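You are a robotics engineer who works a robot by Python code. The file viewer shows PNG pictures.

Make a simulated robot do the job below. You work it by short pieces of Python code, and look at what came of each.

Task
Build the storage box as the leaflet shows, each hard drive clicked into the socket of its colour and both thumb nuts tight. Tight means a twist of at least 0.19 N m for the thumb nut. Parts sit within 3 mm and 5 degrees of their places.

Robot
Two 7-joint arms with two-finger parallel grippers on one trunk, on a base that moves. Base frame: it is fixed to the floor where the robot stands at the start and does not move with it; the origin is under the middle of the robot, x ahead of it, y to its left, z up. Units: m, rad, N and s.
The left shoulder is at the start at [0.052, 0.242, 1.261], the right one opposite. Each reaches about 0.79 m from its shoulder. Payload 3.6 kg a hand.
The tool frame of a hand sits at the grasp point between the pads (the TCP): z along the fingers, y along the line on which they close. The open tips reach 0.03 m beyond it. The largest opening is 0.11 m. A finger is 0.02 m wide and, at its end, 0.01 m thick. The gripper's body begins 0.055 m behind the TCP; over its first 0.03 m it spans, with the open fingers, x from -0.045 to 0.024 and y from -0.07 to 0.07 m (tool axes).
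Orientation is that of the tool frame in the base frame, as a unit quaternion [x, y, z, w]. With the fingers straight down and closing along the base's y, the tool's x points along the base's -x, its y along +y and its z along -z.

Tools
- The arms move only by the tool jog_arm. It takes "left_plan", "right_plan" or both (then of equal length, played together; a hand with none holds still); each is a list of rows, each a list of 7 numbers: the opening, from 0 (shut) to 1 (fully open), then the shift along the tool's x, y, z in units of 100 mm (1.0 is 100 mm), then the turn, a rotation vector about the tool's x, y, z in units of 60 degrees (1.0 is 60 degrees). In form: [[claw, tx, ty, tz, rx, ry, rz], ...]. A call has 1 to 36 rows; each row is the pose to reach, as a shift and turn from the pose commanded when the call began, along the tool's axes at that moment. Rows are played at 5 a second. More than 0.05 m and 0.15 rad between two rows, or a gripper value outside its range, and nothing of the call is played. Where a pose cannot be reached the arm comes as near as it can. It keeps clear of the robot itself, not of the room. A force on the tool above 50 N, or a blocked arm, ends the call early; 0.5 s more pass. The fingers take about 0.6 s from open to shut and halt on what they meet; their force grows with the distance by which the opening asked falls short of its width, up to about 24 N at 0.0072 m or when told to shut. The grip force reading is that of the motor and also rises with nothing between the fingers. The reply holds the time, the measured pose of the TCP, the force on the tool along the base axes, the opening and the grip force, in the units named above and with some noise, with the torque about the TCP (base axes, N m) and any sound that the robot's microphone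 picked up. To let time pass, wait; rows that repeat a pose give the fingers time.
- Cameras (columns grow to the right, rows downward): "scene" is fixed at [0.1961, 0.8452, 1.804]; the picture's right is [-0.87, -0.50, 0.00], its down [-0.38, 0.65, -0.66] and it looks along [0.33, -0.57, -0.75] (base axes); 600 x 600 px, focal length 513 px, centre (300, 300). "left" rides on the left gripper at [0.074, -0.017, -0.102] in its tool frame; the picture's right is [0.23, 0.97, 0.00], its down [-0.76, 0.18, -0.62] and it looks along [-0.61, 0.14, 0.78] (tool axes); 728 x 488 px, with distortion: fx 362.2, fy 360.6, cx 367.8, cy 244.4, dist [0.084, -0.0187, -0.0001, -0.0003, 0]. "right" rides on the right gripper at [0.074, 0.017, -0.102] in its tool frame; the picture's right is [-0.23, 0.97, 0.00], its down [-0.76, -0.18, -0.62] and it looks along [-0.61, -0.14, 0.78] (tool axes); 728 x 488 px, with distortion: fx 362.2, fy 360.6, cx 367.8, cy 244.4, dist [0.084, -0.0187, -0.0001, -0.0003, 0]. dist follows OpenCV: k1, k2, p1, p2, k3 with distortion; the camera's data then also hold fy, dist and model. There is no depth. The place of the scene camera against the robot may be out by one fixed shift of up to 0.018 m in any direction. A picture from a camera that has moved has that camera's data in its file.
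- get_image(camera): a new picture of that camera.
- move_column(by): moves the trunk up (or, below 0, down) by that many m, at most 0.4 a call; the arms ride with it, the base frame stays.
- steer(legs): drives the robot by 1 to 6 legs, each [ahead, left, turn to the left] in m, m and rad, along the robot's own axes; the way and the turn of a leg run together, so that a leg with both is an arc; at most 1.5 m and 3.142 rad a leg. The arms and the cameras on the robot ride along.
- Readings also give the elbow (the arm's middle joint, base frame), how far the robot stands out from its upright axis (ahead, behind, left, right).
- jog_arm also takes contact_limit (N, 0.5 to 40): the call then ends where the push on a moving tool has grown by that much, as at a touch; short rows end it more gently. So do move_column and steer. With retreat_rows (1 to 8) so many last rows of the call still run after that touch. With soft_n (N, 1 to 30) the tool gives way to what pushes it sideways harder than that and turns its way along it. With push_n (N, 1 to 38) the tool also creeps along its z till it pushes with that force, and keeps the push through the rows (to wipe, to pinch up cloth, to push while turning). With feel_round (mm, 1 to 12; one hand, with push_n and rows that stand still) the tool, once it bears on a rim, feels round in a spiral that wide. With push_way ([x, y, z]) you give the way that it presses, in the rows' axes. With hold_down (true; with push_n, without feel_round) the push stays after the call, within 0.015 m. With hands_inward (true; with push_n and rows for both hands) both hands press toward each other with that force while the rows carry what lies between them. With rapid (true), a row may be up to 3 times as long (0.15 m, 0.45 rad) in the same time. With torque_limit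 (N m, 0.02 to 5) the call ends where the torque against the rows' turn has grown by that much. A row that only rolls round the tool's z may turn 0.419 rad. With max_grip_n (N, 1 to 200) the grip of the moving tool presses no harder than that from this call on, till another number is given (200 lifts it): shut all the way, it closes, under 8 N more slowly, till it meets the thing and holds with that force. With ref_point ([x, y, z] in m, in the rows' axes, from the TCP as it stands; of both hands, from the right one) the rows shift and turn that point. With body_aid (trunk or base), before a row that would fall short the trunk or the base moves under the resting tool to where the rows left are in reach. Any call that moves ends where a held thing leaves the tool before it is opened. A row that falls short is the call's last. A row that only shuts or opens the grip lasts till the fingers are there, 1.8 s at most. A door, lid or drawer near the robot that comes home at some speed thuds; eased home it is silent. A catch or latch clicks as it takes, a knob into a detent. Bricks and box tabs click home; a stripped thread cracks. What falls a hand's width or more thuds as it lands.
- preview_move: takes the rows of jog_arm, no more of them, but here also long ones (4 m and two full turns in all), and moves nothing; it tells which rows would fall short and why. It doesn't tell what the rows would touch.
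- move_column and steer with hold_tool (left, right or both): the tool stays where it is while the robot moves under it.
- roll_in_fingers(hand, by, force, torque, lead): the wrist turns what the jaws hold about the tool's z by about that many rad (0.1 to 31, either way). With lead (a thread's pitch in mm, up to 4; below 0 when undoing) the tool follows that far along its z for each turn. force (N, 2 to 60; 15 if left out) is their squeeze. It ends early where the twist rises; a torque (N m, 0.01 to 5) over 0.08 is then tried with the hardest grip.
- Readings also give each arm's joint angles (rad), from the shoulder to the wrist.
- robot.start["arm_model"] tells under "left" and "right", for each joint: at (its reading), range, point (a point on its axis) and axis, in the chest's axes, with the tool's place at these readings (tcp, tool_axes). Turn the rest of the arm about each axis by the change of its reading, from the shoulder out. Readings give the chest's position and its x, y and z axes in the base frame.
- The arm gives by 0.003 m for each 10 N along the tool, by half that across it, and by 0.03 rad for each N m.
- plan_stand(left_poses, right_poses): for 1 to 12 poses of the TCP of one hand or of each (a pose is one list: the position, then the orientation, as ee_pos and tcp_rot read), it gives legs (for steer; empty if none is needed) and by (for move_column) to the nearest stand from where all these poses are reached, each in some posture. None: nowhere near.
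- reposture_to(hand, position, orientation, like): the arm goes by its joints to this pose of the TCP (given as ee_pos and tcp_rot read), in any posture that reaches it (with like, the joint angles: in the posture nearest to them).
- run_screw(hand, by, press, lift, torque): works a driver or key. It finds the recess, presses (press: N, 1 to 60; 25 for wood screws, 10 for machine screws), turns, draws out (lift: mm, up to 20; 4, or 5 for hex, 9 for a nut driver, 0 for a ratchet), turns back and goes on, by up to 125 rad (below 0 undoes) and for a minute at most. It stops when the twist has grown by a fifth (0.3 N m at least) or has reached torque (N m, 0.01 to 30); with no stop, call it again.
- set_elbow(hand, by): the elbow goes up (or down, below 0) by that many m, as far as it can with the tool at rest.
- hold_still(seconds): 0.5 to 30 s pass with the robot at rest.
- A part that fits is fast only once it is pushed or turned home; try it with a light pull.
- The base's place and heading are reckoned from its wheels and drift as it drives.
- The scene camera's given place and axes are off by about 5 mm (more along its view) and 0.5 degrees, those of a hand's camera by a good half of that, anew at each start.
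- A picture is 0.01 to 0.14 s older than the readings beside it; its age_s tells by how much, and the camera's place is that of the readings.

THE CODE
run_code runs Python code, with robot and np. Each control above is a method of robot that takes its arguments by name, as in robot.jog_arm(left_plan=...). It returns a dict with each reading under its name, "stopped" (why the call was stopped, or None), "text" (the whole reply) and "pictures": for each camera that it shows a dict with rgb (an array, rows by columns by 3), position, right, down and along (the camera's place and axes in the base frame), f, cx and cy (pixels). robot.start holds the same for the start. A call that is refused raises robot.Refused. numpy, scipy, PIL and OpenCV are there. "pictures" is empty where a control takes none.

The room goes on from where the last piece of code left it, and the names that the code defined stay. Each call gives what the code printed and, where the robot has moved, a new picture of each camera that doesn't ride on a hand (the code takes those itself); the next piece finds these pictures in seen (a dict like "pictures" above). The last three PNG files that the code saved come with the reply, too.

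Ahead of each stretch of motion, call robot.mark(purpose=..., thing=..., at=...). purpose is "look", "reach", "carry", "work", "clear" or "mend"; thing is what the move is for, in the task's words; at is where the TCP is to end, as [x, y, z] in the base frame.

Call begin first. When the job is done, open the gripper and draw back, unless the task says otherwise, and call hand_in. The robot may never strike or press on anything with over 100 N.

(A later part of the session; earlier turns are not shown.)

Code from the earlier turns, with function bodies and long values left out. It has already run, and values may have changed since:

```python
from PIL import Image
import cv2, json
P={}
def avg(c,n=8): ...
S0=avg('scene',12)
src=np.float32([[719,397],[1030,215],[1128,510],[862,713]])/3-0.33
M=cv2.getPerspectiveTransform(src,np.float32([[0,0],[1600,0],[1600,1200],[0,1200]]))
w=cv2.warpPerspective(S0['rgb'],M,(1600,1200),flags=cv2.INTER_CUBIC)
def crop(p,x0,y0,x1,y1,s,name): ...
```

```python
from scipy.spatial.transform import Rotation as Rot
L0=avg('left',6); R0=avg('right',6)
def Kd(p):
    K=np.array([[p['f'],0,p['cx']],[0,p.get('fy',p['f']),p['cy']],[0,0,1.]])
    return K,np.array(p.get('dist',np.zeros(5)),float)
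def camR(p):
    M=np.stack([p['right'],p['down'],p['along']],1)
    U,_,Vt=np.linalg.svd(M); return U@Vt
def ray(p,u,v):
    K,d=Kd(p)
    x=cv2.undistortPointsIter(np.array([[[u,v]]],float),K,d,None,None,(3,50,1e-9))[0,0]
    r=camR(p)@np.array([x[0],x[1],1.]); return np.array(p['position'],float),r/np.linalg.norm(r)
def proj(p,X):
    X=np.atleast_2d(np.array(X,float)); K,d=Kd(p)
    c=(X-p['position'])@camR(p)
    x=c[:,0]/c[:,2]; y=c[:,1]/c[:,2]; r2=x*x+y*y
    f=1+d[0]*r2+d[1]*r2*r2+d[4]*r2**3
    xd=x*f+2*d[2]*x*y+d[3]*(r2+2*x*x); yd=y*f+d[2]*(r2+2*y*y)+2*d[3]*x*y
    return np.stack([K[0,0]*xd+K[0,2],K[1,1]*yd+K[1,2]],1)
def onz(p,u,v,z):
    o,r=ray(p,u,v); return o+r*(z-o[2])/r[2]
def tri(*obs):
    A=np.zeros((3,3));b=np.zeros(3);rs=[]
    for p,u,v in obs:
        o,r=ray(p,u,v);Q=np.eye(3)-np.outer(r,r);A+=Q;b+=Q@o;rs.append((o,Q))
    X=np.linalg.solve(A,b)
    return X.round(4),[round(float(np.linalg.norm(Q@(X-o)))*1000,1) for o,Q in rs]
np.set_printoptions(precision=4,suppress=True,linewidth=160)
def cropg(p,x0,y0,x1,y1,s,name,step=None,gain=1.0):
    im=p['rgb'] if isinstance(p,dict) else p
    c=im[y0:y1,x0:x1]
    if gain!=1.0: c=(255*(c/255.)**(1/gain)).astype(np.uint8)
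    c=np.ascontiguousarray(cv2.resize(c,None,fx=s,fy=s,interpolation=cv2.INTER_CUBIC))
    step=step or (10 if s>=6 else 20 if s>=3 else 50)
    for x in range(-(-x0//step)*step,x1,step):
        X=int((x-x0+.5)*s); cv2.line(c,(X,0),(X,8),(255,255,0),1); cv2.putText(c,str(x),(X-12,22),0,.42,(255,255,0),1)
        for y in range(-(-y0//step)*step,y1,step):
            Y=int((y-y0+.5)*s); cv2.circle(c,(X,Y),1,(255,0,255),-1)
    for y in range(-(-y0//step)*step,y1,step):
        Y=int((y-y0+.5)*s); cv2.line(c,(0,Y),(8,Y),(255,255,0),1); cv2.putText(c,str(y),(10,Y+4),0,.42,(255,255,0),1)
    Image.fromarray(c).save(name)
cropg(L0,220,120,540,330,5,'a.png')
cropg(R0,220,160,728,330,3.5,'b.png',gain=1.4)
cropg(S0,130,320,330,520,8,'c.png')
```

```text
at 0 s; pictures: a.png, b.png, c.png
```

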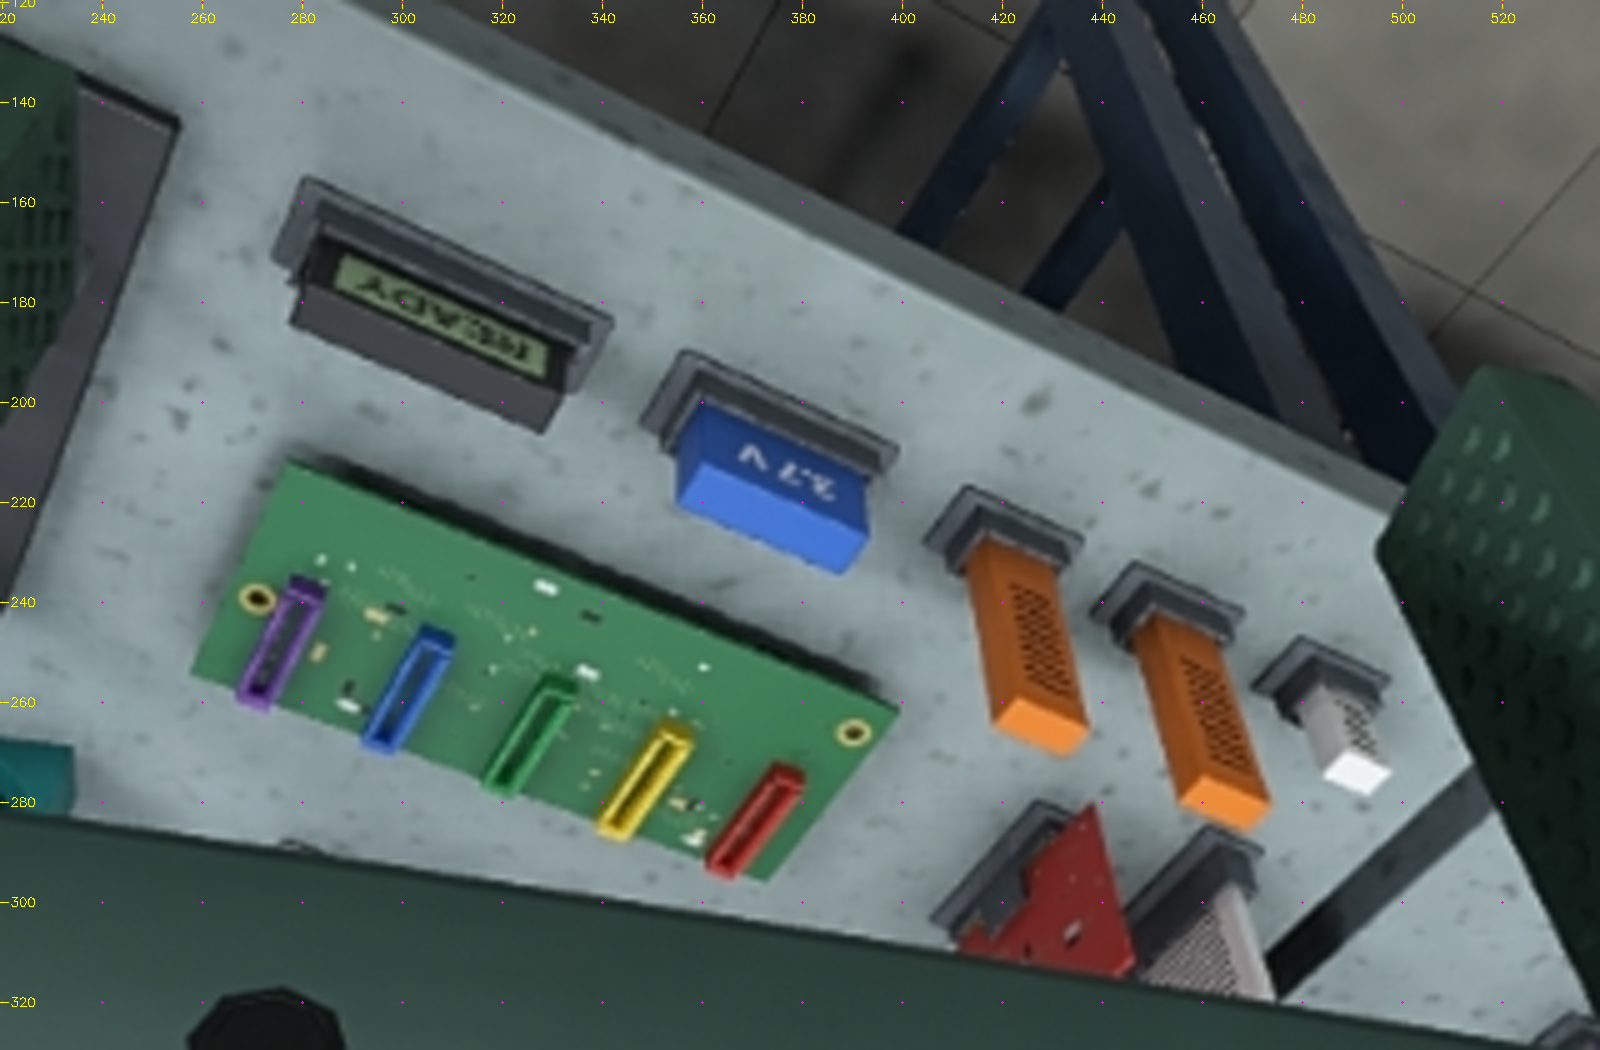

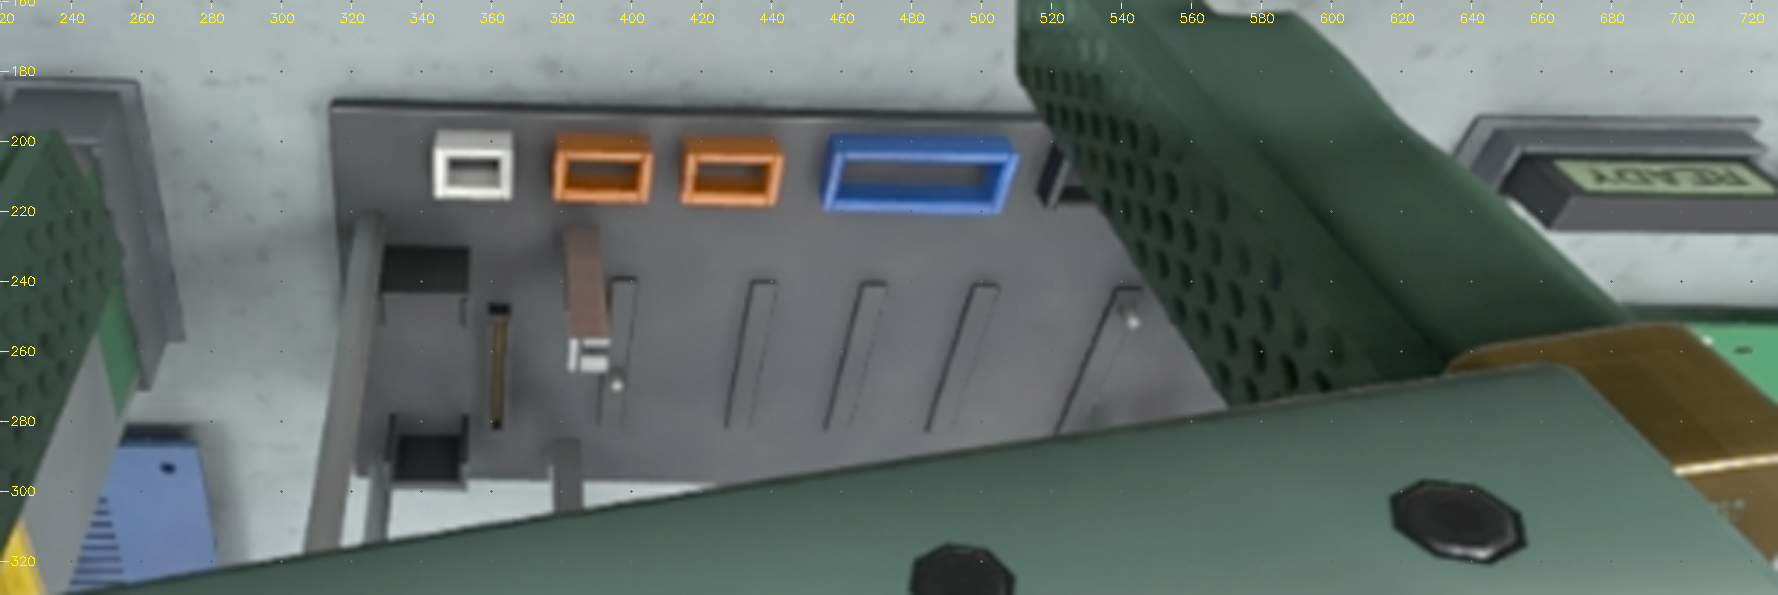

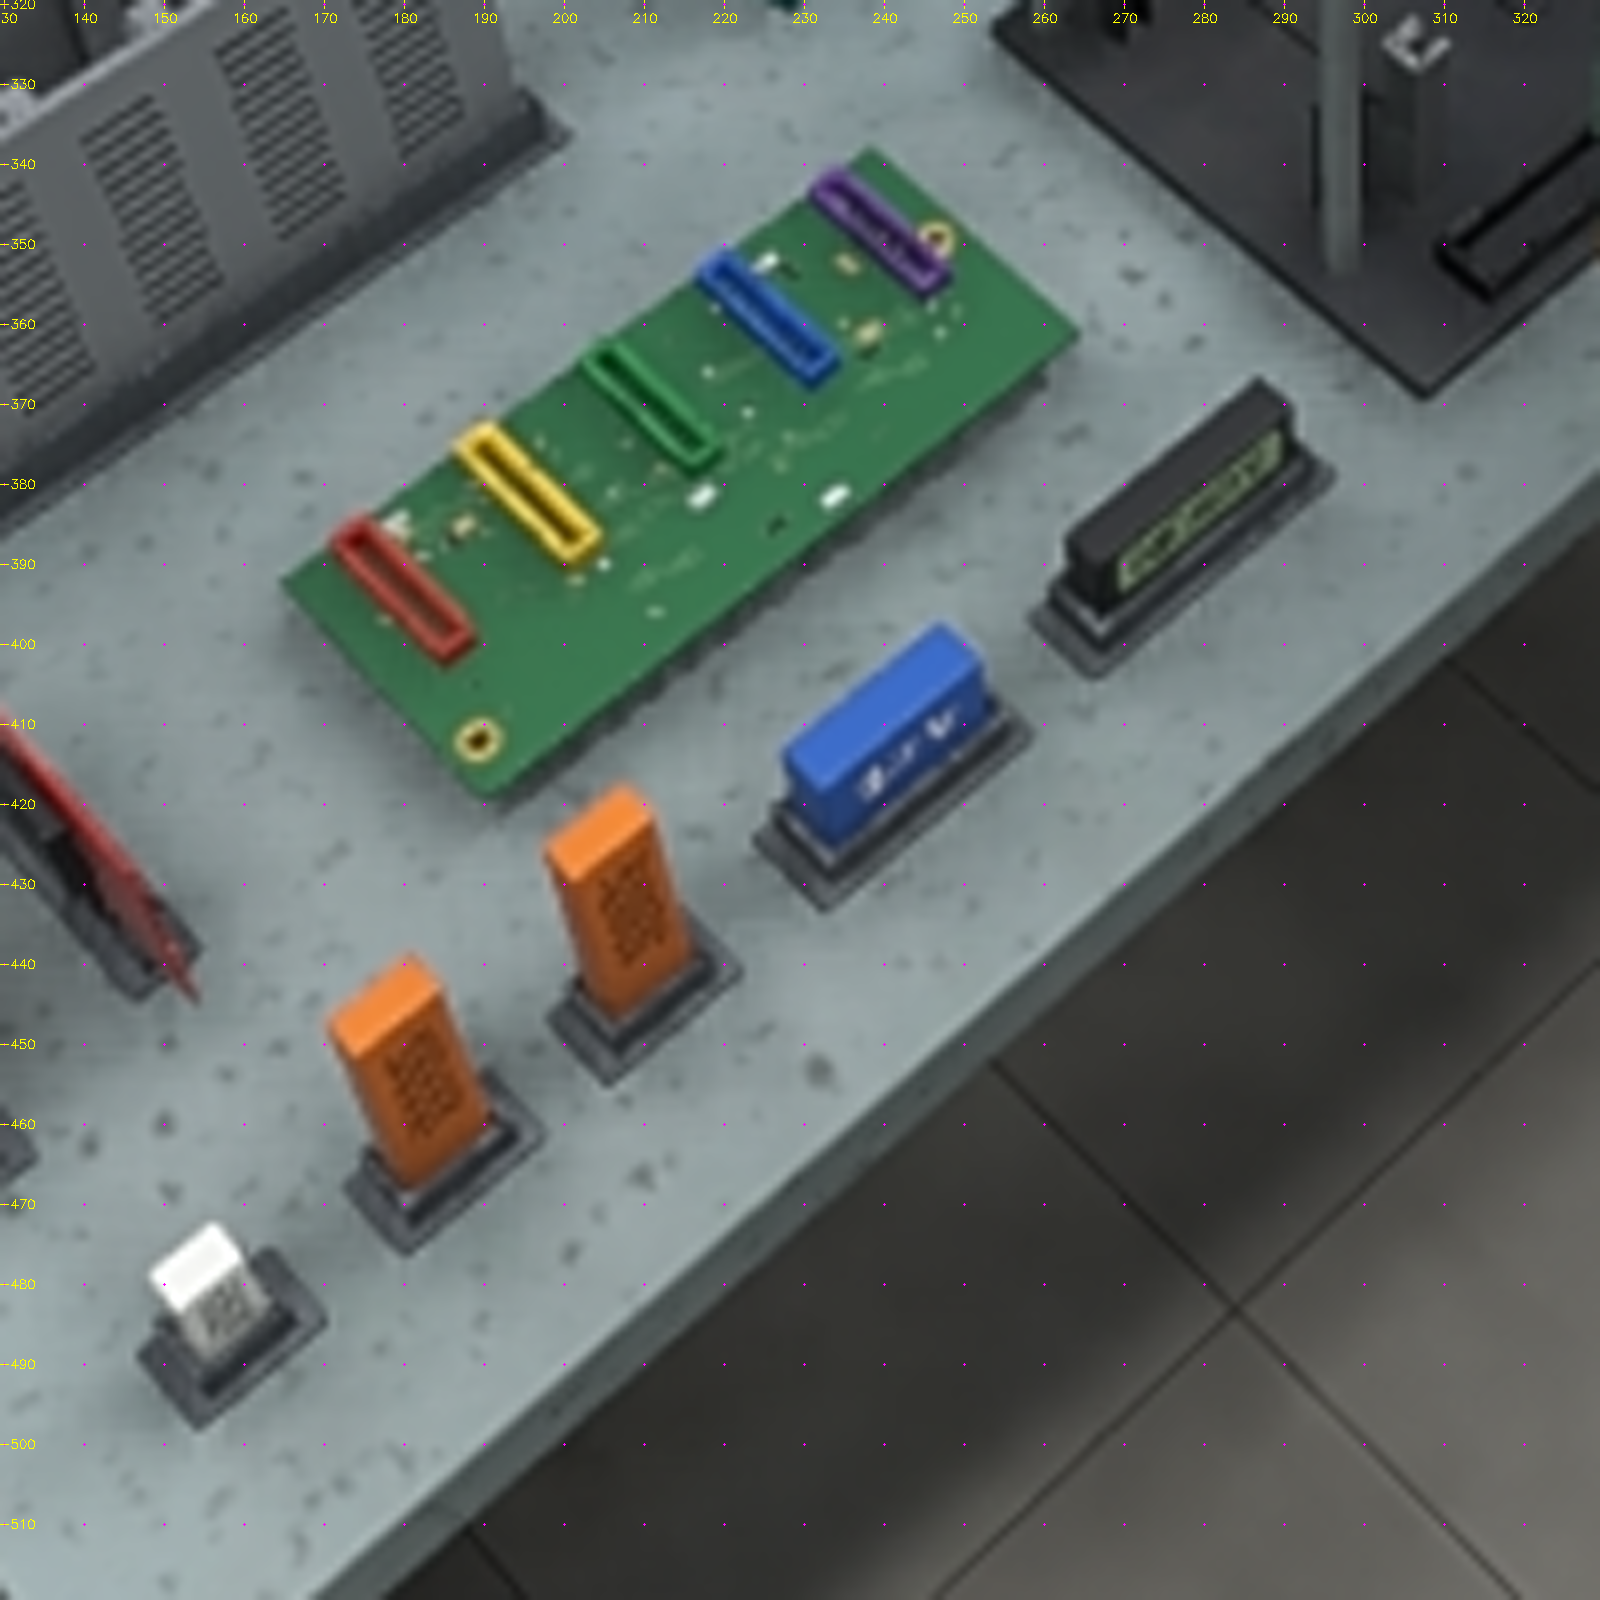

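```python
def c2(x0,y0,s): return lambda X,Y:(x0+X/s-.5,y0+Y/s-.5)
fa=c2(220,120,5); fb=c2(220,160,3.5); fc=c2(130,320,8)
print('pcb hole1',tri((L0,*fa(853,733)),(S0,*fc(479,740))))
print('pcb hole2',tri((L0,*fa(257,598)),(S0,*fc(935,239))))
print('base corner',tri((L0,*fa(181,122)),(S0,*fc(1424,400))))
print('disp stand',tri((L0,*fa(305,176)),(S0,*fc(1337,474))),tri((L0,*fa(305,176)),(R0,*fb(1477,116))))
print('white stand',tri((L0,*fa(1392,678)),(S0,*fc(200,1430))))
print('white top',tri((L0,*fa(1357,773)),(S0,*fc(196,1268))))
print('o2 top',tri((L0,*fa(1224,803)),(S0,*fc(385,1003))))
print('o1 top',tri((L0,*fa(1040,727)),(S0,*fc(600,833))))
print('bat top',tri((L0,*fa(772,518)),(S0,*fc(884,705))))
print('disp top',tri((L0,*fa(427,360)),(S0,*fc(1180,470))))
print('blue sock',tri((L0,106,96),(R0,*fb(920,181))))
print('orange sock',tri((L0,36,64),(R0,*fb(732,184))))
```

```text
pcb hole1 (array([0.6494, 0.5096, 0.8683]), [3.0, 3.0])
pcb hole2 (array([0.6402, 0.3182, 0.8635]), [2.2, 2.2])
base corner (array([0.4983, 0.2875, 0.8488]), [2.8, 2.8])
disp stand (array([0.5074, 0.3193, 0.8465]), [3.2, 3.2]) (array([0.4969, 0.3227, 0.8589]), [0.8, 0.8])
white stand (array([0.6005, 0.677 , 0.8528]), [3.8, 3.8])
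white top (array([0.608 , 0.6568, 0.8944]), [3.5, 3.5])
o2 top (array([0.5921, 0.5977, 0.9377]), [3.3, 3.3])
o1 top (array([0.5767, 0.5391, 0.9369]), [2.8, 2.8])
bat top (array([0.5561, 0.4597, 0.8925]), [3.0, 3.0])
disp top (array([0.5316, 0.3601, 0.8855]), [2.5, 2.5])
blue sock (array([0.4617, 0.1411, 0.8845]), [0.4, 0.4])
orange sock (array([0.4468, 0.0815, 0.8851]), [0.9, 0.9])
at 0 s; pictures: none, as the robot has not moved
```

```python
def ortho(p,z,xr,yr,res,name=None,yaw=0.,org=(0,0),grid=0.05,gain=1.0):
    # picture: up = +x', left = +y' in a frame turned by yaw about org
    xs=np.arange(xr[1],xr[0],-res); ys=np.arange(yr[1],yr[0],-res)
    YY,XX=np.meshgrid(ys,xs)
    c,s=np.cos(yaw),np.sin(yaw)
    Pw=np.stack([org[0]+c*XX-s*YY,org[1]+s*XX+c*YY,np.full_like(XX,z)],-1).reshape(-1,3)
    uv=proj(p,Pw).reshape(len(xs),len(ys),2).astype(np.float32)
    o=cv2.remap(p['rgb'],uv[...,0],uv[...,1],cv2.INTER_CUBIC)
    if gain!=1.0: o=(255*(o/255.)**(1/gain)).astype(np.uint8)
    if grid:
        gx=np.arange(np.ceil(xr[0]/grid),xr[1]/grid)*grid; gy=np.arange(np.ceil(yr[0]/grid),yr[1]/grid)*grid
        for x in gx:
            r=int(round((xr[1]-x)/res)); cv2.putText(o,f'{x*1000:.0f}',(2,r+4),0,.42,(255,255,0),1)
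            for y in gy:
                cv2.circle(o,(int(round((yr[1]-y)/res)),r),1,(255,0,255),-1)
        for y in gy: cv2.putText(o,f'{y*1000:.0f}',(int(round((yr[1]-y)/res))-12,12),0,.42,(255,255,0),1)
    if name: Image.fromarray(o).save(name)
    return o
ortho(S0,0.849,(0.2,1.3),(-0.7,1.0),0.001,'a.png')
for uv in [(862/3,713/3),(1128/3,510/3)]: print(onz(S0,*uv,0.849))
```

```text
[ 0.7647 -0.0662  0.849 ]
[ 0.6859 -0.4854  0.849 ]
at 0 s; pictures: a.png
```

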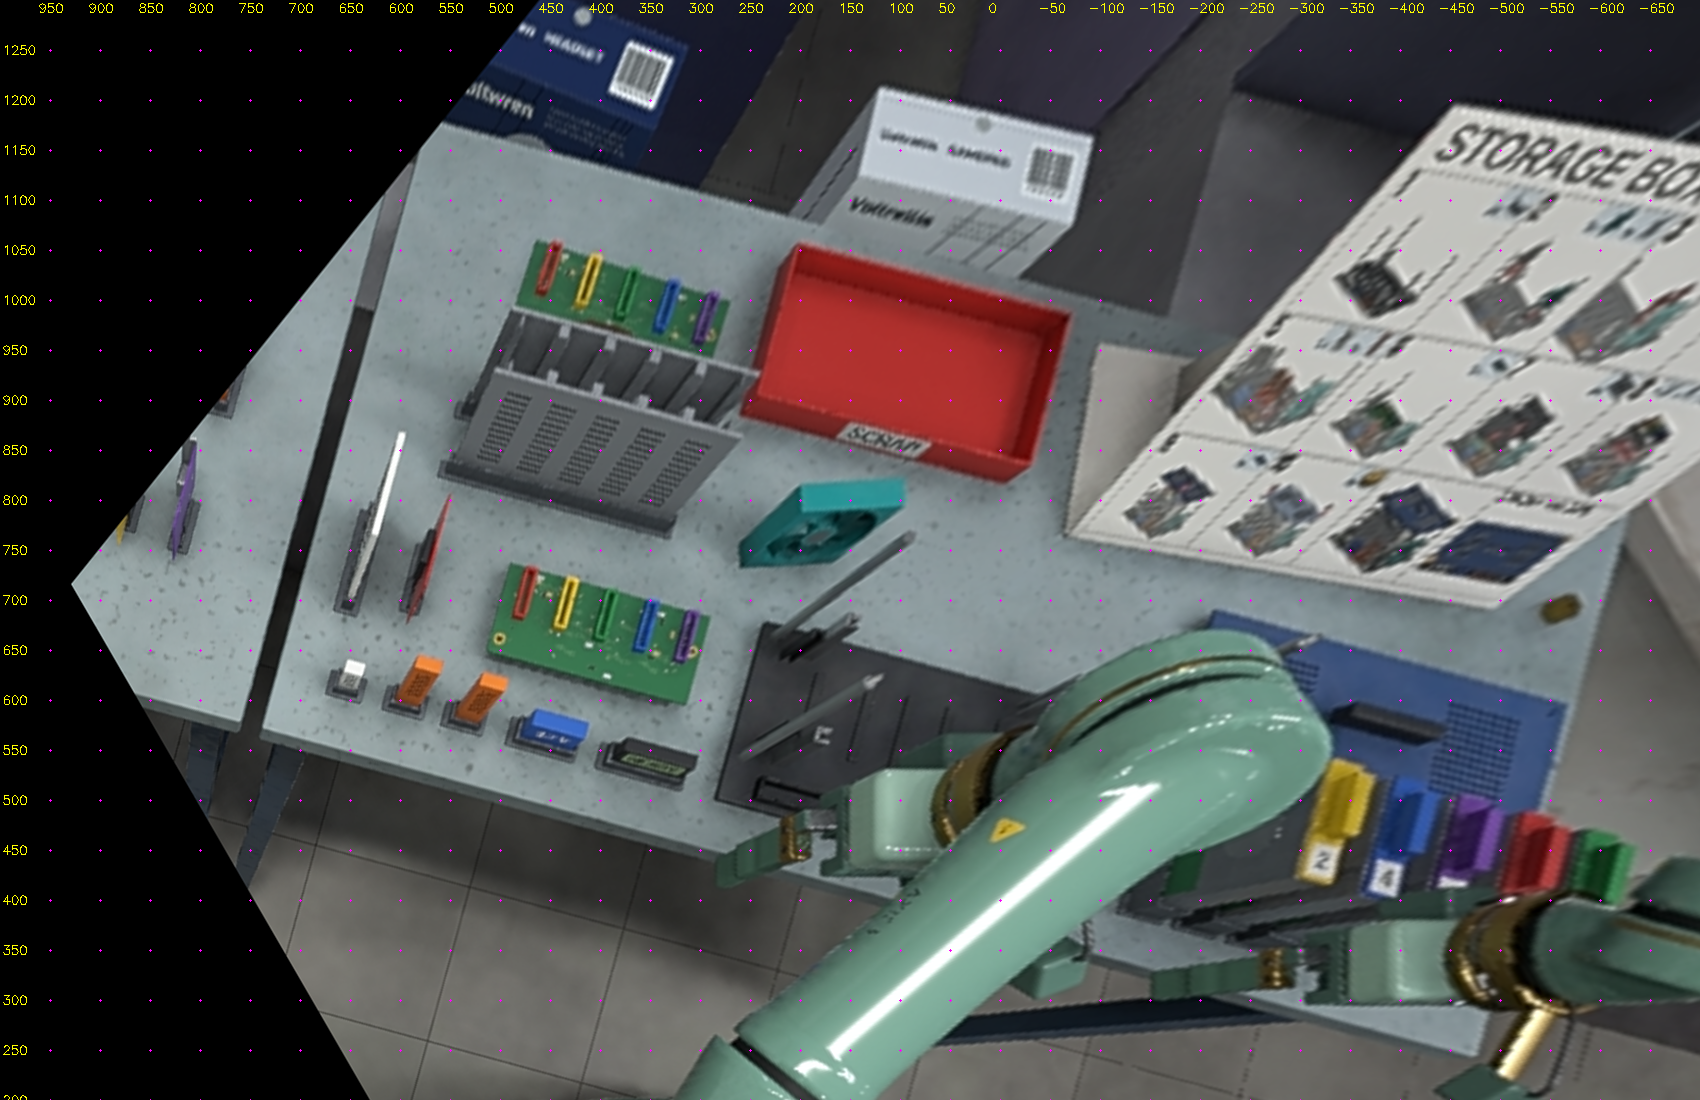

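```python
print(onz(R0,*fb(331,103),0.861), onz(L0,*fa(181,122),0.861), onz(R0,*fb(357,478),0.864))
YAW=np.radians(-14.6); ORG=np.array([0.535,0.09])
def T(x,y,z):
    c,s=np.cos(YAW),np.sin(YAW); return np.array([ORG[0]+c*x-s*y,ORG[1]+s*x+c*y,z])
def Ti(P):
    c,s=np.cos(YAW),np.sin(YAW); d=np.array(P[:2])-ORG; return np.array([c*d[0]+s*d[1],-s*d[0]+c*d[1],P[2]])
RD=Rot.from_quat([0,1,0,0])
def Rd(deg=0,tilt=0):
    return Rot.from_euler('z',YAW+np.radians(deg))*Rot.from_euler('y',-np.radians(tilt))*RD
def pose(P,R): return list(map(float,P))+list(map(float,R.as_quat()))
Lp=[pose(T(-0.08,0.565,0.89),Rd(90)),pose(T(0.05,0.575,0.95),Rd(0)),pose(T(0.19,0.39,0.97),Rd(90)),pose(T(0.19,0.39,1.15),Rd(90)),
    pose(T(0.16,0.165,0.92),Rd(90)),pose(T(0.02,-0.15,0.92),Rd(0)),pose(T(-0.08,-0.13,0.89),Rd(90)),pose(T(0.02,0.36,0.88),Rd(90))]
Rp=[pose(T(-0.05,-0.5,1.03),Rd(0)),pose(T(0.02,0.09,1.2),Rd(0)),pose(T(0.02,0.09,1.03),Rd(0)),pose(T(0.13,-0.38,0.88),Rd(-90)),pose(T(0.0,0.0,1.06),Rd(-90))]
print(robot.plan_stand(left_poses=Lp)['text'])
print(robot.plan_stand(right_poses=Rp)['text'])
print(robot.plan_stand(left_poses=Lp,right_poses=Rp)['text'])
print(robot.plan_stand(left_poses=Lp,right_poses=Rp+[pose(T(0.30,-0.58,0.88),Rd(0))])['text'])
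print(Ti([0,0,0]))
```

```text
[ 0.4011 -0.0452  0.861 ] [0.4895 0.2914 0.861 ] [ 0.5747 -0.0912  0.864 ]
legs: [[0.225, 0.225, 0.0], [0.0, 0.0, -0.524]]
by: 0.0
legs: [[0.15, 0.15, 0.0]]
by: 0.0
legs: [[0.225, 0.225, 0.0], [0.0, 0.0, -0.524]]
by: 0.0
legs: None
by: None
[-0.495 -0.222  0.   ]
at 0 s; pictures: scene
```

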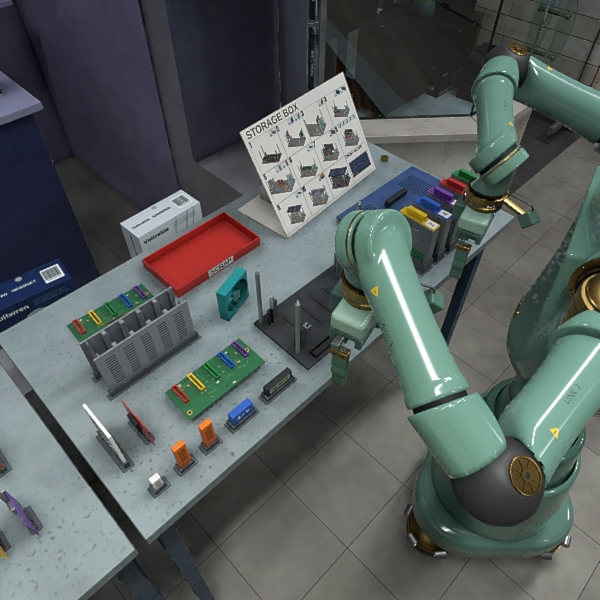

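```python
ORG=np.array([0.532,0.100]); YAW=np.radians(-14.7)
AM=robot.start['arm_model']
def fk_chest(h,q):
    m=AM[h]; Rm=np.eye(3); t=np.zeros(3); pts=[];axs=[]
    for i in range(7):
        a=np.array(m['axis'][i]);a=a/np.linalg.norm(a);p=np.array(m['point'][i])
        pts.append(Rm@p+t);axs.append(Rm@a)
        Ri=Rot.from_rotvec(a*(q[i]-m['at'][i])).as_matrix()
        t=Rm@(p-Ri@p)+t; Rm=Rm@Ri
    return Rm@np.array(m['tcp'])+t, Rm@np.array(m['tool_axes']).T, np.array(pts),np.array(axs)
def chest_of(r): return np.array(r['chest position']),np.array(r['chest axes']).T
cp,cR=chest_of(robot.start)
for h in('left','right'):
    p,Rm,pts,axs=fk_chest(h,robot.start[h+'_joint angles']); print(h,cp+cR@p,Rot.from_matrix(cR@Rm).as_quat()); print((pts@cR.T+cp))
def ik(h,P,R,q0,chest,iters=60,center=0.02):
    cp,cR=chest; Pc=cR.T@(np.array(P)-cp); Rc=cR.T@R.as_matrix()
    rg=np.array(AM[h]['range']); q=np.array(q0,float); mid=rg.mean(1); half=(rg[:,1]-rg[:,0])/2
    for it in range(iters):
        p,Rm,pts,axs=fk_chest(h,q)
        e=np.r_[Pc-p,0.3*Rot.from_matrix(Rc@Rm.T).as_rotvec()]
        J=np.vstack([np.cross(axs,p-pts).T,0.3*axs.T])
        Ji=J.T@np.linalg.inv(J@J.T+1e-4*np.eye(6))
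        g=-((q-mid)/half)**7*center*5*(it<iters-8)
        dq=Ji@e+(np.eye(7)-Ji@J)@g
        dq*=min(1,0.3/np.abs(dq).max()) if np.abs(dq).max()>0 else 1
        q=np.clip(q+dq,rg[:,0],rg[:,1])
        if np.linalg.norm(e)<2e-4 and np.abs(dq).max()<2e-3: break
    return q,np.linalg.norm(e),np.minimum(q-rg[:,0],rg[:,1]-q)
def height(p,b,t,z0):
    B=onz(p,*b,z0); o,r=ray(p,*t)
    s=((B[:2]-o[:2])@r[:2])/(r[:2]@r[:2]); X=o+s*r; return Ti(B),X[2]-z0
print('post',height(S0,(297,353),(297.5,299.5),0.853))
print('post2',height(S0,(260.5,324),(257,272.5),0.853))
print('drive',height(S0,(230+1160/6,120+925/6),(230+1230/6,120+660/6),0.849))
print('cage',height(S0,(565/5,240+765/5),(470/5,240+600/5),0.855))
print('fan',height(S0,(1143/5,240+405/5),(1125/5,240+280/5),0.849))
print('nut',Ti(onz(S0,384,159.5,0.853)))
for u,v in [(862/3,713/3),(1128/3,510/3)]: print(Ti(onz(S0,u,v,0.849)))
```

```text
left [0.3458 0.4036 1.2021] [-0.0003  1.     -0.0004  0.0003]
[[0.0522 0.1731 1.2606]
 [0.0522 0.2411 1.2606]
 [0.0658 0.3337 1.2603]
 [0.1236 0.546  1.2726]
 [0.2055 0.5167 1.3149]
 [0.3457 0.4038 1.3921]
 [0.3457 0.4038 1.3371]]
right [0.2811 0.0489 1.1352] [-0.0002  1.      0.0001  0.0002]
[[ 0.0521 -0.1743  1.2606]
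 [ 0.0521 -0.2423  1.2606]
 [ 0.1421 -0.2476  1.2858]
 [ 0.3537 -0.2306  1.3451]
 [ 0.3483 -0.1341  1.3437]
 [ 0.2809  0.0489  1.3252]
 [ 0.281   0.0489  1.2702]]
post (array([-0.0311,  0.1586,  0.853 ]), np.float64(0.18306931367151402))
post2 (array([0.09  , 0.1602, 0.853 ]), np.float64(0.17397402550384))
drive (array([-0.085 , -0.2517,  0.849 ]), np.float64(0.15043349684483176))
cage (array([0.1722, 0.5089, 0.855 ]), np.float64(0.12476654526458952))
fan (array([0.1536, 0.2058, 0.849 ]), np.float64(0.08949913989298597))
nut [ 0.3129 -0.5865  0.853 ]
[ 0.2673 -0.1017  0.849 ]
[ 0.2974 -0.5272  0.849 ]
at 0 s; pictures: none, as the robot has not moved
```

```python
def chest_at(xt,yt,dh=0):
    B=T(xt,yt,0); Rz=Rot.from_euler('z',YAW+np.radians(dh)).as_matrix()
    return B+Rz@np.array([0.031,0,1.262]), Rz@Rot.from_euler('y',0.0887).as_matrix()
rng=np.random.default_rng(0)
def best(h,P,R,ch,n=4):
    out=[]
    q0s=[np.array(robot.start[h+'_joint angles'])]
    rg=np.array(AM[h]['range'])
    q0s+= [rg[:,0]+(rg[:,1]-rg[:,0])*(0.2+0.6*rng.random(7)) for _ in range(n)]
    for q0 in q0s:
        q,e,m=ik(h,P,R,q0,ch); out.append((e,q,m))
    return out
tests={'left':[('white',(-0.08,0.565,0.89),90),('white',(-0.08,0.565,0.89),-90),('filter',(0.05,0.575,0.95),0),('cage',(0.2,0.39,0.97),0),('cage',(0.2,0.39,0.97),90),('cage',(0.2,0.39,0.97),-90),('fan',(0.18,0.17,0.93),-90),('fanslot',(0.02,-0.15,0.93),0),('wsock',(-0.07,-0.13,0.89),90),('wsock',(-0.07,-0.13,0.89),-90),('box',(0.02,0,0.89),90),('box',(0.02,0,0.89),-90)],
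'right':[('drv',(-0.04,-0.47,1.02),0),('d1',(0.02,0.09,1.2),0),('d1',(0.02,0.09,1.02),0),('lid',(0.13,-0.38,0.89),90),('lid',(0.13,-0.38,0.89),-90),('lidp',(0.02,0,1.06),90),('lidp',(0.02,0,1.06),-90),('fan',(0.18,0.17,0.93),90),('nut',(0.31,-0.586,0.875),0)]}
for st in [(-0.34,0.05,0)]:
    ch=chest_at(*st); print(st)
    for h in tests:
        for nm,p,d in tests[h]:
            o=best(h,T(*p),Rd(d),ch,3)
            print(h,nm,d,'| from start e=%.4f'%o[0][0],o[0][1].round(2),'m=%.2f'%o[0][2].min(),'| others',[(round(x[0],3),round(x[2].min(),2)) for x in o[1:]])
```

```text
(-0.34, 0.05, 0)
left white 90 | from start e=0.0000 [ 1.    1.7  -1.61  1.93  1.65 -1.04  2.16] m=0.58 | others [(np.float64(0.0), np.float64(0.27)), (np.float64(0.043), np.float64(0.0)), (np.float64(0.046), np.float64(0.0))]
left white -90 | from start e=0.0000 [ 1.04  1.7  -1.65  1.93  1.65 -1.05 -0.98] m=0.58 | others [(np.float64(0.0), np.float64(0.39)), (np.float64(0.0), np.float64(0.41)), (np.float64(0.0), np.float64(0.2))]
left filter 0 | from start e=0.0000 [ 1.04  1.43 -1.26  1.61  1.92 -1.52  0.62] m=0.90 | others [(np.float64(0.107), np.float64(0.0)), (np.float64(0.023), np.float64(0.0)), (np.float64(0.0), np.float64(0.89))]
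left cage 0 | from start e=0.0000 [ 1.15  0.77 -1.05  1.32  1.84 -1.98  1.1 ] m=0.88 | others [(np.float64(0.0), np.float64(0.17)), (np.float64(0.012), np.float64(0.0)), (np.float64(0.012), np.float64(0.0))]
left cage 90 | from start e=0.0000 [ 1.38  0.82 -1.44  1.32  1.94 -1.75  2.61] m=0.40 | others [(np.float64(0.0), np.float64(0.61)), (np.float64(0.599), np.float64(0.0)), (np.float64(0.0), np.float64(0.49))]
left cage -90 | from start e=0.0000 [ 1.08  0.74 -0.92  1.32  1.81 -2.07 -0.45] m=0.79 | others [(np.float64(0.0), np.float64(0.14)), (np.float64(0.363), np.float64(0.0)), (np.float64(0.0), np.float64(0.73))]
left fan -90 | from start e=0.0000 [ 1.09  0.34 -1.12  1.35  1.69 -2.05 -0.03] m=0.74 | others [(np.float64(0.0), np.float64(0.44)), (np.float64(0.318), np.float64(0.0)), (np.float64(0.318), np.float64(0.0))]
left fanslot 0 | from start e=0.0285 [ 1.21 -0.4  -1.54  0.98  1.7  -1.85  2.02] m=0.00 | others [(np.float64(0.082), np.float64(0.0)), (np.float64(0.033), np.float64(0.0)), (np.float64(0.794), np.float64(0.0))]
left wsock 90 | from start e=0.2102 [ 2.17 -0.4  -2.56  1.55  2.75 -0.45  3.  ] m=0.00 | others [(np.float64(0.204), np.float64(0.0)), (np.float64(0.867), np.float64(0.0)), (np.float64(0.204), np.float64(0.0))]
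left wsock -90 | from start e=0.0000 [ 0.97 -0.34 -1.57  1.33  1.55 -2.01  0.74] m=0.06 | others [(np.float64(0.0), np.float64(0.04)), (np.float64(0.839), np.float64(0.0)), (np.float64(0.475), np.float64(0.0))]
left box 90 | from start e=0.0402 [ 2.03 -0.4  -2.57  1.6   2.47 -0.5   3.  ] m=0.00 | others [(np.float64(0.0), np.float64(0.31)), (np.float64(0.61), np.float64(0.0)), (np.float64(0.057), np.float64(0.0))]
left box -90 | from start e=0.0000 [ 1.03  0.07 -1.46  1.59  1.61 -2.    0.56] m=0.47 | others [(np.float64(0.676), np.float64(0.0)), (np.float64(0.0), np.float64(0.47)), (np.float64(0.645), np.float64(0.0))]
right drv 0 | from start e=0.0886 [ 0.49  1.87 -0.81  1.99 -1.82  1.31 -3.  ] m=0.00 | others [(np.float64(0.0), np.float64(0.53)), (np.float64(0.0), np.float64(0.53)), (np.float64(0.489), np.float64(0.0))]
right d1 0 | from start e=0.0000 [ 2.08  0.11 -1.6   1.71 -1.75  1.87 -2.15] m=0.52 | others [(np.float64(0.0), np.float64(0.51)), (np.float64(0.0), np.float64(0.51)), (np.float64(0.0), np.float64(0.26))]
right d1 0 | from start e=0.0000 [ 1.74  0.09 -1.81  1.79 -2.01  1.58 -1.92] m=0.49 | others [(np.float64(0.0), np.float64(0.47)), (np.float64(0.0), np.float64(0.52)), (np.float64(0.0), np.float64(0.52))]
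right lid 90 | from start e=0.4825 [ 1.79  0.94 -2.43  1.42 -1.6   0.99 -3.  ] m=0.00 | others [(np.float64(0.026), np.float64(0.0)), (np.float64(0.491), np.float64(0.0)), (np.float64(0.004), np.float64(0.0))]
right lid -90 | from start e=0.0000 [ 1.41  1.06 -1.8   1.42 -2.    1.31 -1.55] m=0.76 | others [(np.float64(0.0), np.float64(0.71)), (np.float64(0.0), np.float64(0.64)), (np.float64(0.0), np.float64(0.12))]
right lidp 90 | from start e=0.1444 [ 2.17  0.26 -2.14  2.04 -1.59  1.18 -3.  ] m=0.00 | others [(np.float64(0.0), np.float64(0.47)), (np.float64(0.0), np.float64(0.47)), (np.float64(0.0), np.float64(0.47))]
right lidp -90 | from start e=0.0000 [ 1.77  0.4  -1.72  2.04 -2.05  1.72 -0.47] m=0.47 | others [(np.float64(0.0), np.float64(0.04)), (np.float64(0.0), np.float64(0.47)), (np.float64(0.34), np.float64(0.0))]
right fan 90 | from start e=0.4192 [ 1.47 -0.4  -2.08  0.36 -1.66  1.49 -3.  ] m=0.00 | others [(np.float64(0.501), np.float64(0.0)), (np.float64(0.12), np.float64(0.0)), (np.float64(0.531), np.float64(0.0))]
right nut 0 | from start e=0.3739 [ 1.4   0.78 -1.91  0.45 -1.3   1.28 -2.91] m=0.09 | others [(np.float64(0.127), np.float64(0.44)), (np.float64(0.156), np.float64(0.0)), (np.float64(0.329), np.float64(0.0))]
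at 0 s; pictures: none, as the robot has not moved
```

```python
tests={'left':[('white',(-0.08,0.565,0.89),-90),('filter',(0.05,0.575,0.95),0),('cage',(0.2,0.39,0.97),-90),('fan',(0.18,0.17,0.93),-80),('fanslot',(0.02,-0.15,0.93),0),('fanslot',(0.02,-0.15,1.1),0),('fanslot',(0.02,-0.15,0.93),-180),('wsock',(-0.07,-0.13,0.89),-90),('wsock',(-0.07,-0.13,0.89),0)],
'right':[('drv',(-0.04,-0.47,1.02),-180),('d1',(0.02,0.09,1.2),-180),('d1',(0.02,0.09,1.02),-180),('lid',(0.13,-0.38,0.89),-90),('lidp',(0.02,0,1.06),-90),('stud',(-0.03,0.16,1.05),-90),('nut',(0.31,-0.586,0.875),-90)]}
for st in [(-0.33,0.0,0),(-0.33,0.0,-7),(-0.31,-0.03,0),(-0.3,-0.2,10)]:
    ch=chest_at(*st); print(st)
    for h in tests:
        print('  ',h,[ (nm,d,'e%.3f'%o[1],'m%.2f j%d'%(o[2].min(),o[2].argmin()+1),'el%.2f'%o[0][3]) for nm,p,d in tests[h] for o in [ik(h,T(*p),Rd(d),[1.1,0.7,-1.2,1.5,1.8,-1.8,0.5] if h=='left' else [1.5,0.7,-1.6,1.6,-1.9,1.6,0],ch)]])
```

```text
(-0.33, 0.0, 0)
   left [('white', -90, 'e0.000', 'm0.72 j4', 'el1.79'), ('filter', 0, 'e0.000', 'm0.91 j5', 'el1.47'), ('cage', -90, 'e0.000', 'm0.93 j6', 'el1.31'), ('fan', -80, 'e0.000', 'm0.92 j2', 'el1.46'), ('fanslot', 0, 'e0.000', 'm0.16 j2', 'el1.30'), ('fanslot', 0, 'e0.000', 'm0.16 j2', 'el1.42'), ('fanslot', -180, 'e0.000', 'm0.16 j2', 'el1.30'), ('wsock', -90, 'e0.000', 'm0.22 j2', 'el1.59'), ('wsock', 0, 'e0.000', 'm0.22 j2', 'el1.59')]
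   right [('drv', -180, 'e0.000', 'm0.35 j4', 'el2.16'), ('d1', -180, 'e0.000', 'm0.36 j2', 'el1.57'), ('d1', -180, 'e0.000', 'm0.34 j2', 'el1.65'), ('lid', -90, 'e0.000', 'm0.73 j3', 'el1.56'), ('lidp', -90, 'e0.000', 'm0.56 j4', 'el1.95'), ('stud', -90, 'e0.000', 'm0.11 j2', 'el1.53'), ('nut', -90, 'e0.107', 'm0.09 j4', 'el0.12')]
(-0.33, 0.0, -7)
   left [('white', -90, 'e0.000', 'm0.69 j4', 'el1.82'), ('filter', 0, 'e0.000', 'm0.83 j5', 'el1.55'), ('cage', -90, 'e0.000', 'm0.97 j5', 'el1.45'), ('fan', -80, 'e0.000', 'm0.90 j4', 'el1.61'), ('fanslot', 0, 'e0.000', 'm0.30 j2', 'el1.44'), ('fanslot', 0, 'e0.000', 'm0.31 j2', 'el1.55'), ('fanslot', -180, 'e0.000', 'm0.30 j2', 'el1.44'), ('wsock', -90, 'e0.000', 'm0.33 j2', 'el1.68'), ('wsock', 0, 'e0.000', 'm0.33 j2', 'el1.68')]
   right [('drv', -180, 'e0.000', 'm0.43 j4', 'el2.08'), ('d1', -180, 'e0.000', 'm0.22 j2', 'el1.45'), ('d1', -180, 'e0.000', 'm0.21 j2', 'el1.53'), ('lid', -90, 'e0.000', 'm0.71 j3', 'el1.42'), ('lidp', -90, 'e0.000', 'm0.50 j2', 'el1.83'), ('stud', -90, 'e0.011', 'm0.00 j2', 'el1.42'), ('nut', -90, 'e0.128', 'm0.31 j4', 'el0.34')]
(-0.31, -0.03, 0)
   left [('white', -90, 'e0.000', 'm0.79 j4', 'el1.72'), ('filter', 0, 'e0.000', 'm0.87 j5', 'el1.42'), ('cage', -90, 'e0.000', 'm0.95 j6', 'el1.36'), ('fan', -80, 'e0.000', 'm0.93 j4', 'el1.58'), ('fanslot', 0, 'e0.000', 'm0.26 j2', 'el1.51'), ('fanslot', 0, 'e0.000', 'm0.26 j2', 'el1.61'), ('fanslot', -180, 'e0.000', 'm0.26 j2', 'el1.51'), ('wsock', -90, 'e0.000', 'm0.31 j2', 'el1.75'), ('wsock', 0, 'e0.000', 'm0.31 j2', 'el1.75')]
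   right [('drv', -180, 'e0.000', 'm0.22 j4', 'el2.30'), ('d1', -180, 'e0.000', 'm0.26 j2', 'el1.52'), ('d1', -180, 'e0.000', 'm0.24 j2', 'el1.60'), ('lid', -90, 'e0.000', 'm0.71 j3', 'el1.69'), ('lidp', -90, 'e0.000', 'm0.53 j2', 'el1.93'), ('stud', -90, 'e0.001', 'm0.00 j2', 'el1.44'), ('nut', -90, 'e0.076', 'm0.00 j4', 'el0.03')]
(-0.3, -0.2, 10)
   left [('white', -90, 'e0.000', 'm0.59 j4', 'el0.63'), ('filter', 0, 'e0.044', 'm0.04 j4', 'el0.08'), ('cage', -90, 'e0.006', 'm0.06 j4', 'el0.09'), ('fan', -80, 'e0.000', 'm0.98 j6', 'el1.33'), ('fanslot', 0, 'e0.000', 'm0.60 j4', 'el1.91'), ('fanslot', 0, 'e0.000', 'm0.50 j4', 'el2.02'), ('fanslot', -180, 'e0.000', 'm0.60 j4', 'el1.91'), ('wsock', -90, 'e0.000', 'm0.36 j4', 'el2.15'), ('wsock', 0, 'e0.000', 'm0.36 j4', 'el2.15')]
   right [('drv', -180, 'e0.104', 'm0.00 j4', 'el2.51'), ('d1', -180, 'e0.098', 'm0.00 j2', 'el0.80'), ('d1', -180, 'e0.091', 'm0.00 j2', 'el0.92'), ('lid', -90, 'e0.000', 'm0.57 j4', 'el1.94'), ('lidp', -90, 'e0.000', 'm0.18 j2', 'el1.46'), ('stud', -90, 'e0.234', 'm0.00 j2', 'el0.75'), ('nut', -90, 'e0.000', 'm0.76 j4', 'el0.80')]
at 0 s; pictures: none, as the robot has not moved
```

```python
im=np.ascontiguousarray(cv2.resize(S0['rgb'],None,fx=2.5,fy=2.5,interpolation=cv2.INTER_CUBIC))
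def drawpts(im,p,X,s,col=(255,255,0),x0=0,y0=0,line=True,closed=False):
    uv=((proj(p,X)-[x0,y0]+.5)*s)
    if line: cv2.polylines(im,[(uv*16).astype(np.int32)],closed,col,1,cv2.LINE_AA,4)
    else:
        for u,v in uv: cv2.circle(im,(int(u*16),int(v*16)),40,col,1,cv2.LINE_AA,4)
a=np.linspace(0,2*np.pi,60)
drawpts(im,S0,[[0,0,z] for z in np.arange(0,1.3,.1)],2.5,line=False)
drawpts(im,S0,np.c_[0.19*np.cos(a),0.19*np.sin(a),a*0+0.85],2.5,(255,0,0))
drawpts(im,S0,np.c_[0.27*np.cos(a),0.27*np.sin(a),a*0+0.1],2.5,(0,255,255))
Image.fromarray(im).save('a.png')
```

```text
at 0 s; pictures: a.png
```

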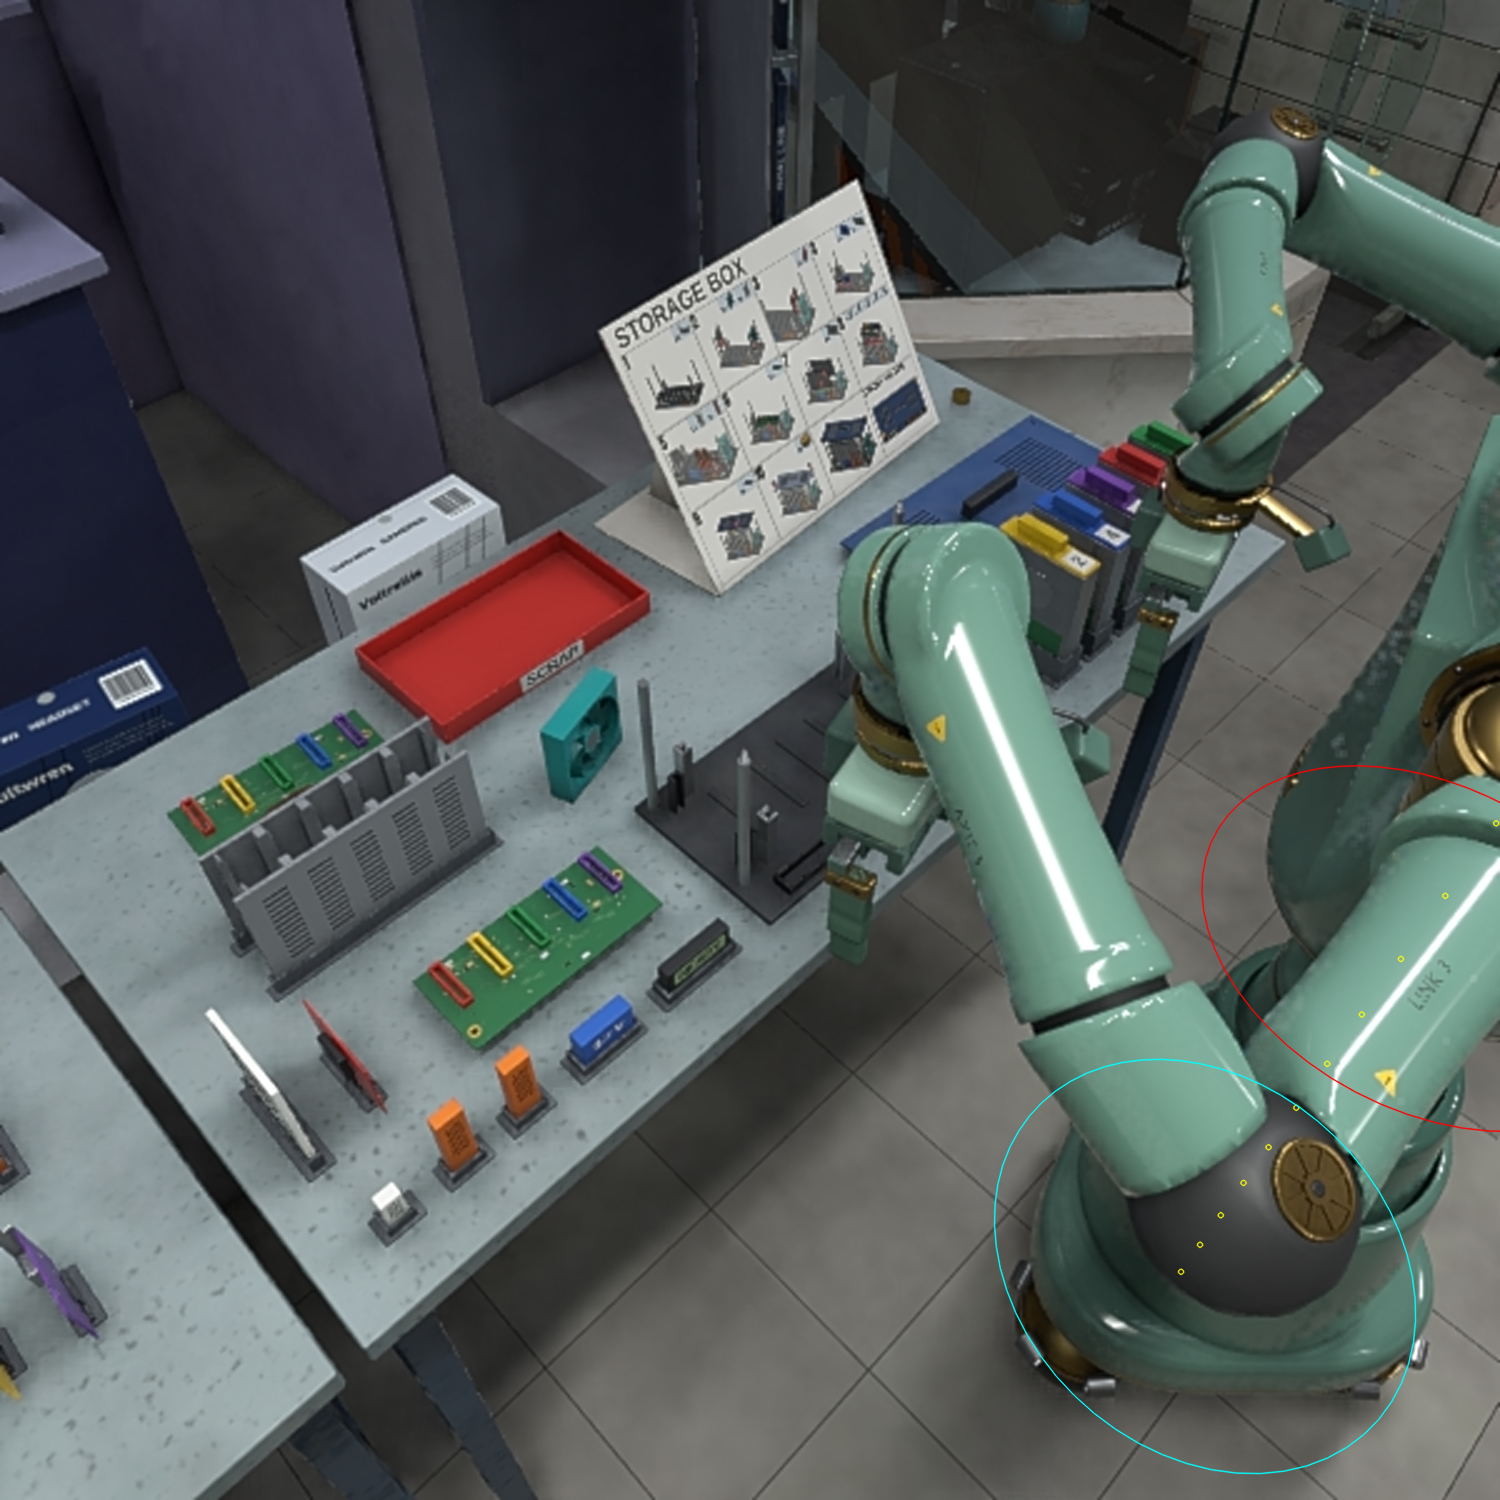

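```python
B=T(-0.335,0.0,0); th=YAW-np.radians(3)+0.003
d=B[:2]-[0.0015,-0.0003]
V=np.array([[np.sin(th),-(1-np.cos(th))],[1-np.cos(th),np.sin(th)]])/th
v=np.linalg.solve(V,d); print(B,v,th)
robot.mark(purpose='reach',thing='storage box parts',at=[0.66,0.46,1.2])
r=robot.steer(legs=[[float(v[0]),float(v[1]),float(th)]])
print(r['text'])
L1=avg('left',4);R1=avg('right',4)
def sv(p,name,s=2,rot=True,gain=1.0):
    im=p['rgb']
    if gain!=1.0: im=(255*(im/255.)**(1/gain)).astype(np.uint8)
    im=cv2.resize(im,None,fx=s,fy=s,interpolation=cv2.INTER_CUBIC)
    if rot: im=im[::-1,::-1]
    Image.fromarray(im).save(name)
sv(L1,'a.png',rot=False);sv(R1,'b.png',rot=False)
```

```text
[0.208 0.185 0.   ] [0.1765 0.2154] -0.3059232776029963
time_s: 2.7
left_ee_pos: [0.6567, 0.4603, 1.2022]
left_tcp_rot: [0.153, 0.988, 0.0, 0.001]
left_wrist_force: [-0.2, -1.1, -0.5]
left_moment: [0.01, -0.02, 0.0]
left_width: 0.1099
left_gripper_force: 0.0
left_joint angles: [1.639, 1.424, -1.091, 2.056, 2.861, -2.601, 1.744]
left_elbow: [0.4915, 0.6648, 1.2732]
right_ee_pos: [0.4874, 0.1415, 1.1348]
right_tcp_rot: [0.154, 0.988, 0.0, -0.001]
right_wrist_force: [-0.2, 0.2, 0.1]
right_moment: [0.02, -0.01, 0.01]
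right_width: 0.1098
right_gripper_force: 0.0
right_joint angles: [1.93, 0.056, -1.569, 1.991, -1.868, 1.78, -1.772]
right_elbow: [0.4729, -0.1456, 1.3449]
trunk travel left (down, up): [-0.376, 0.387]
robot x, y, heading: [0.2051, 0.1781, -0.304]
stands out: [0.423, 0.324, 0.614, 0.303]
chest position: [0.2346, 0.1698, 1.2619]
chest axes: [[0.9494, -0.3014, -0.088], [0.3026, 0.9531, 0.0006], [0.0837, -0.0272, 0.9961]]
at 3 s; pictures: scene, a.png, b.png
```

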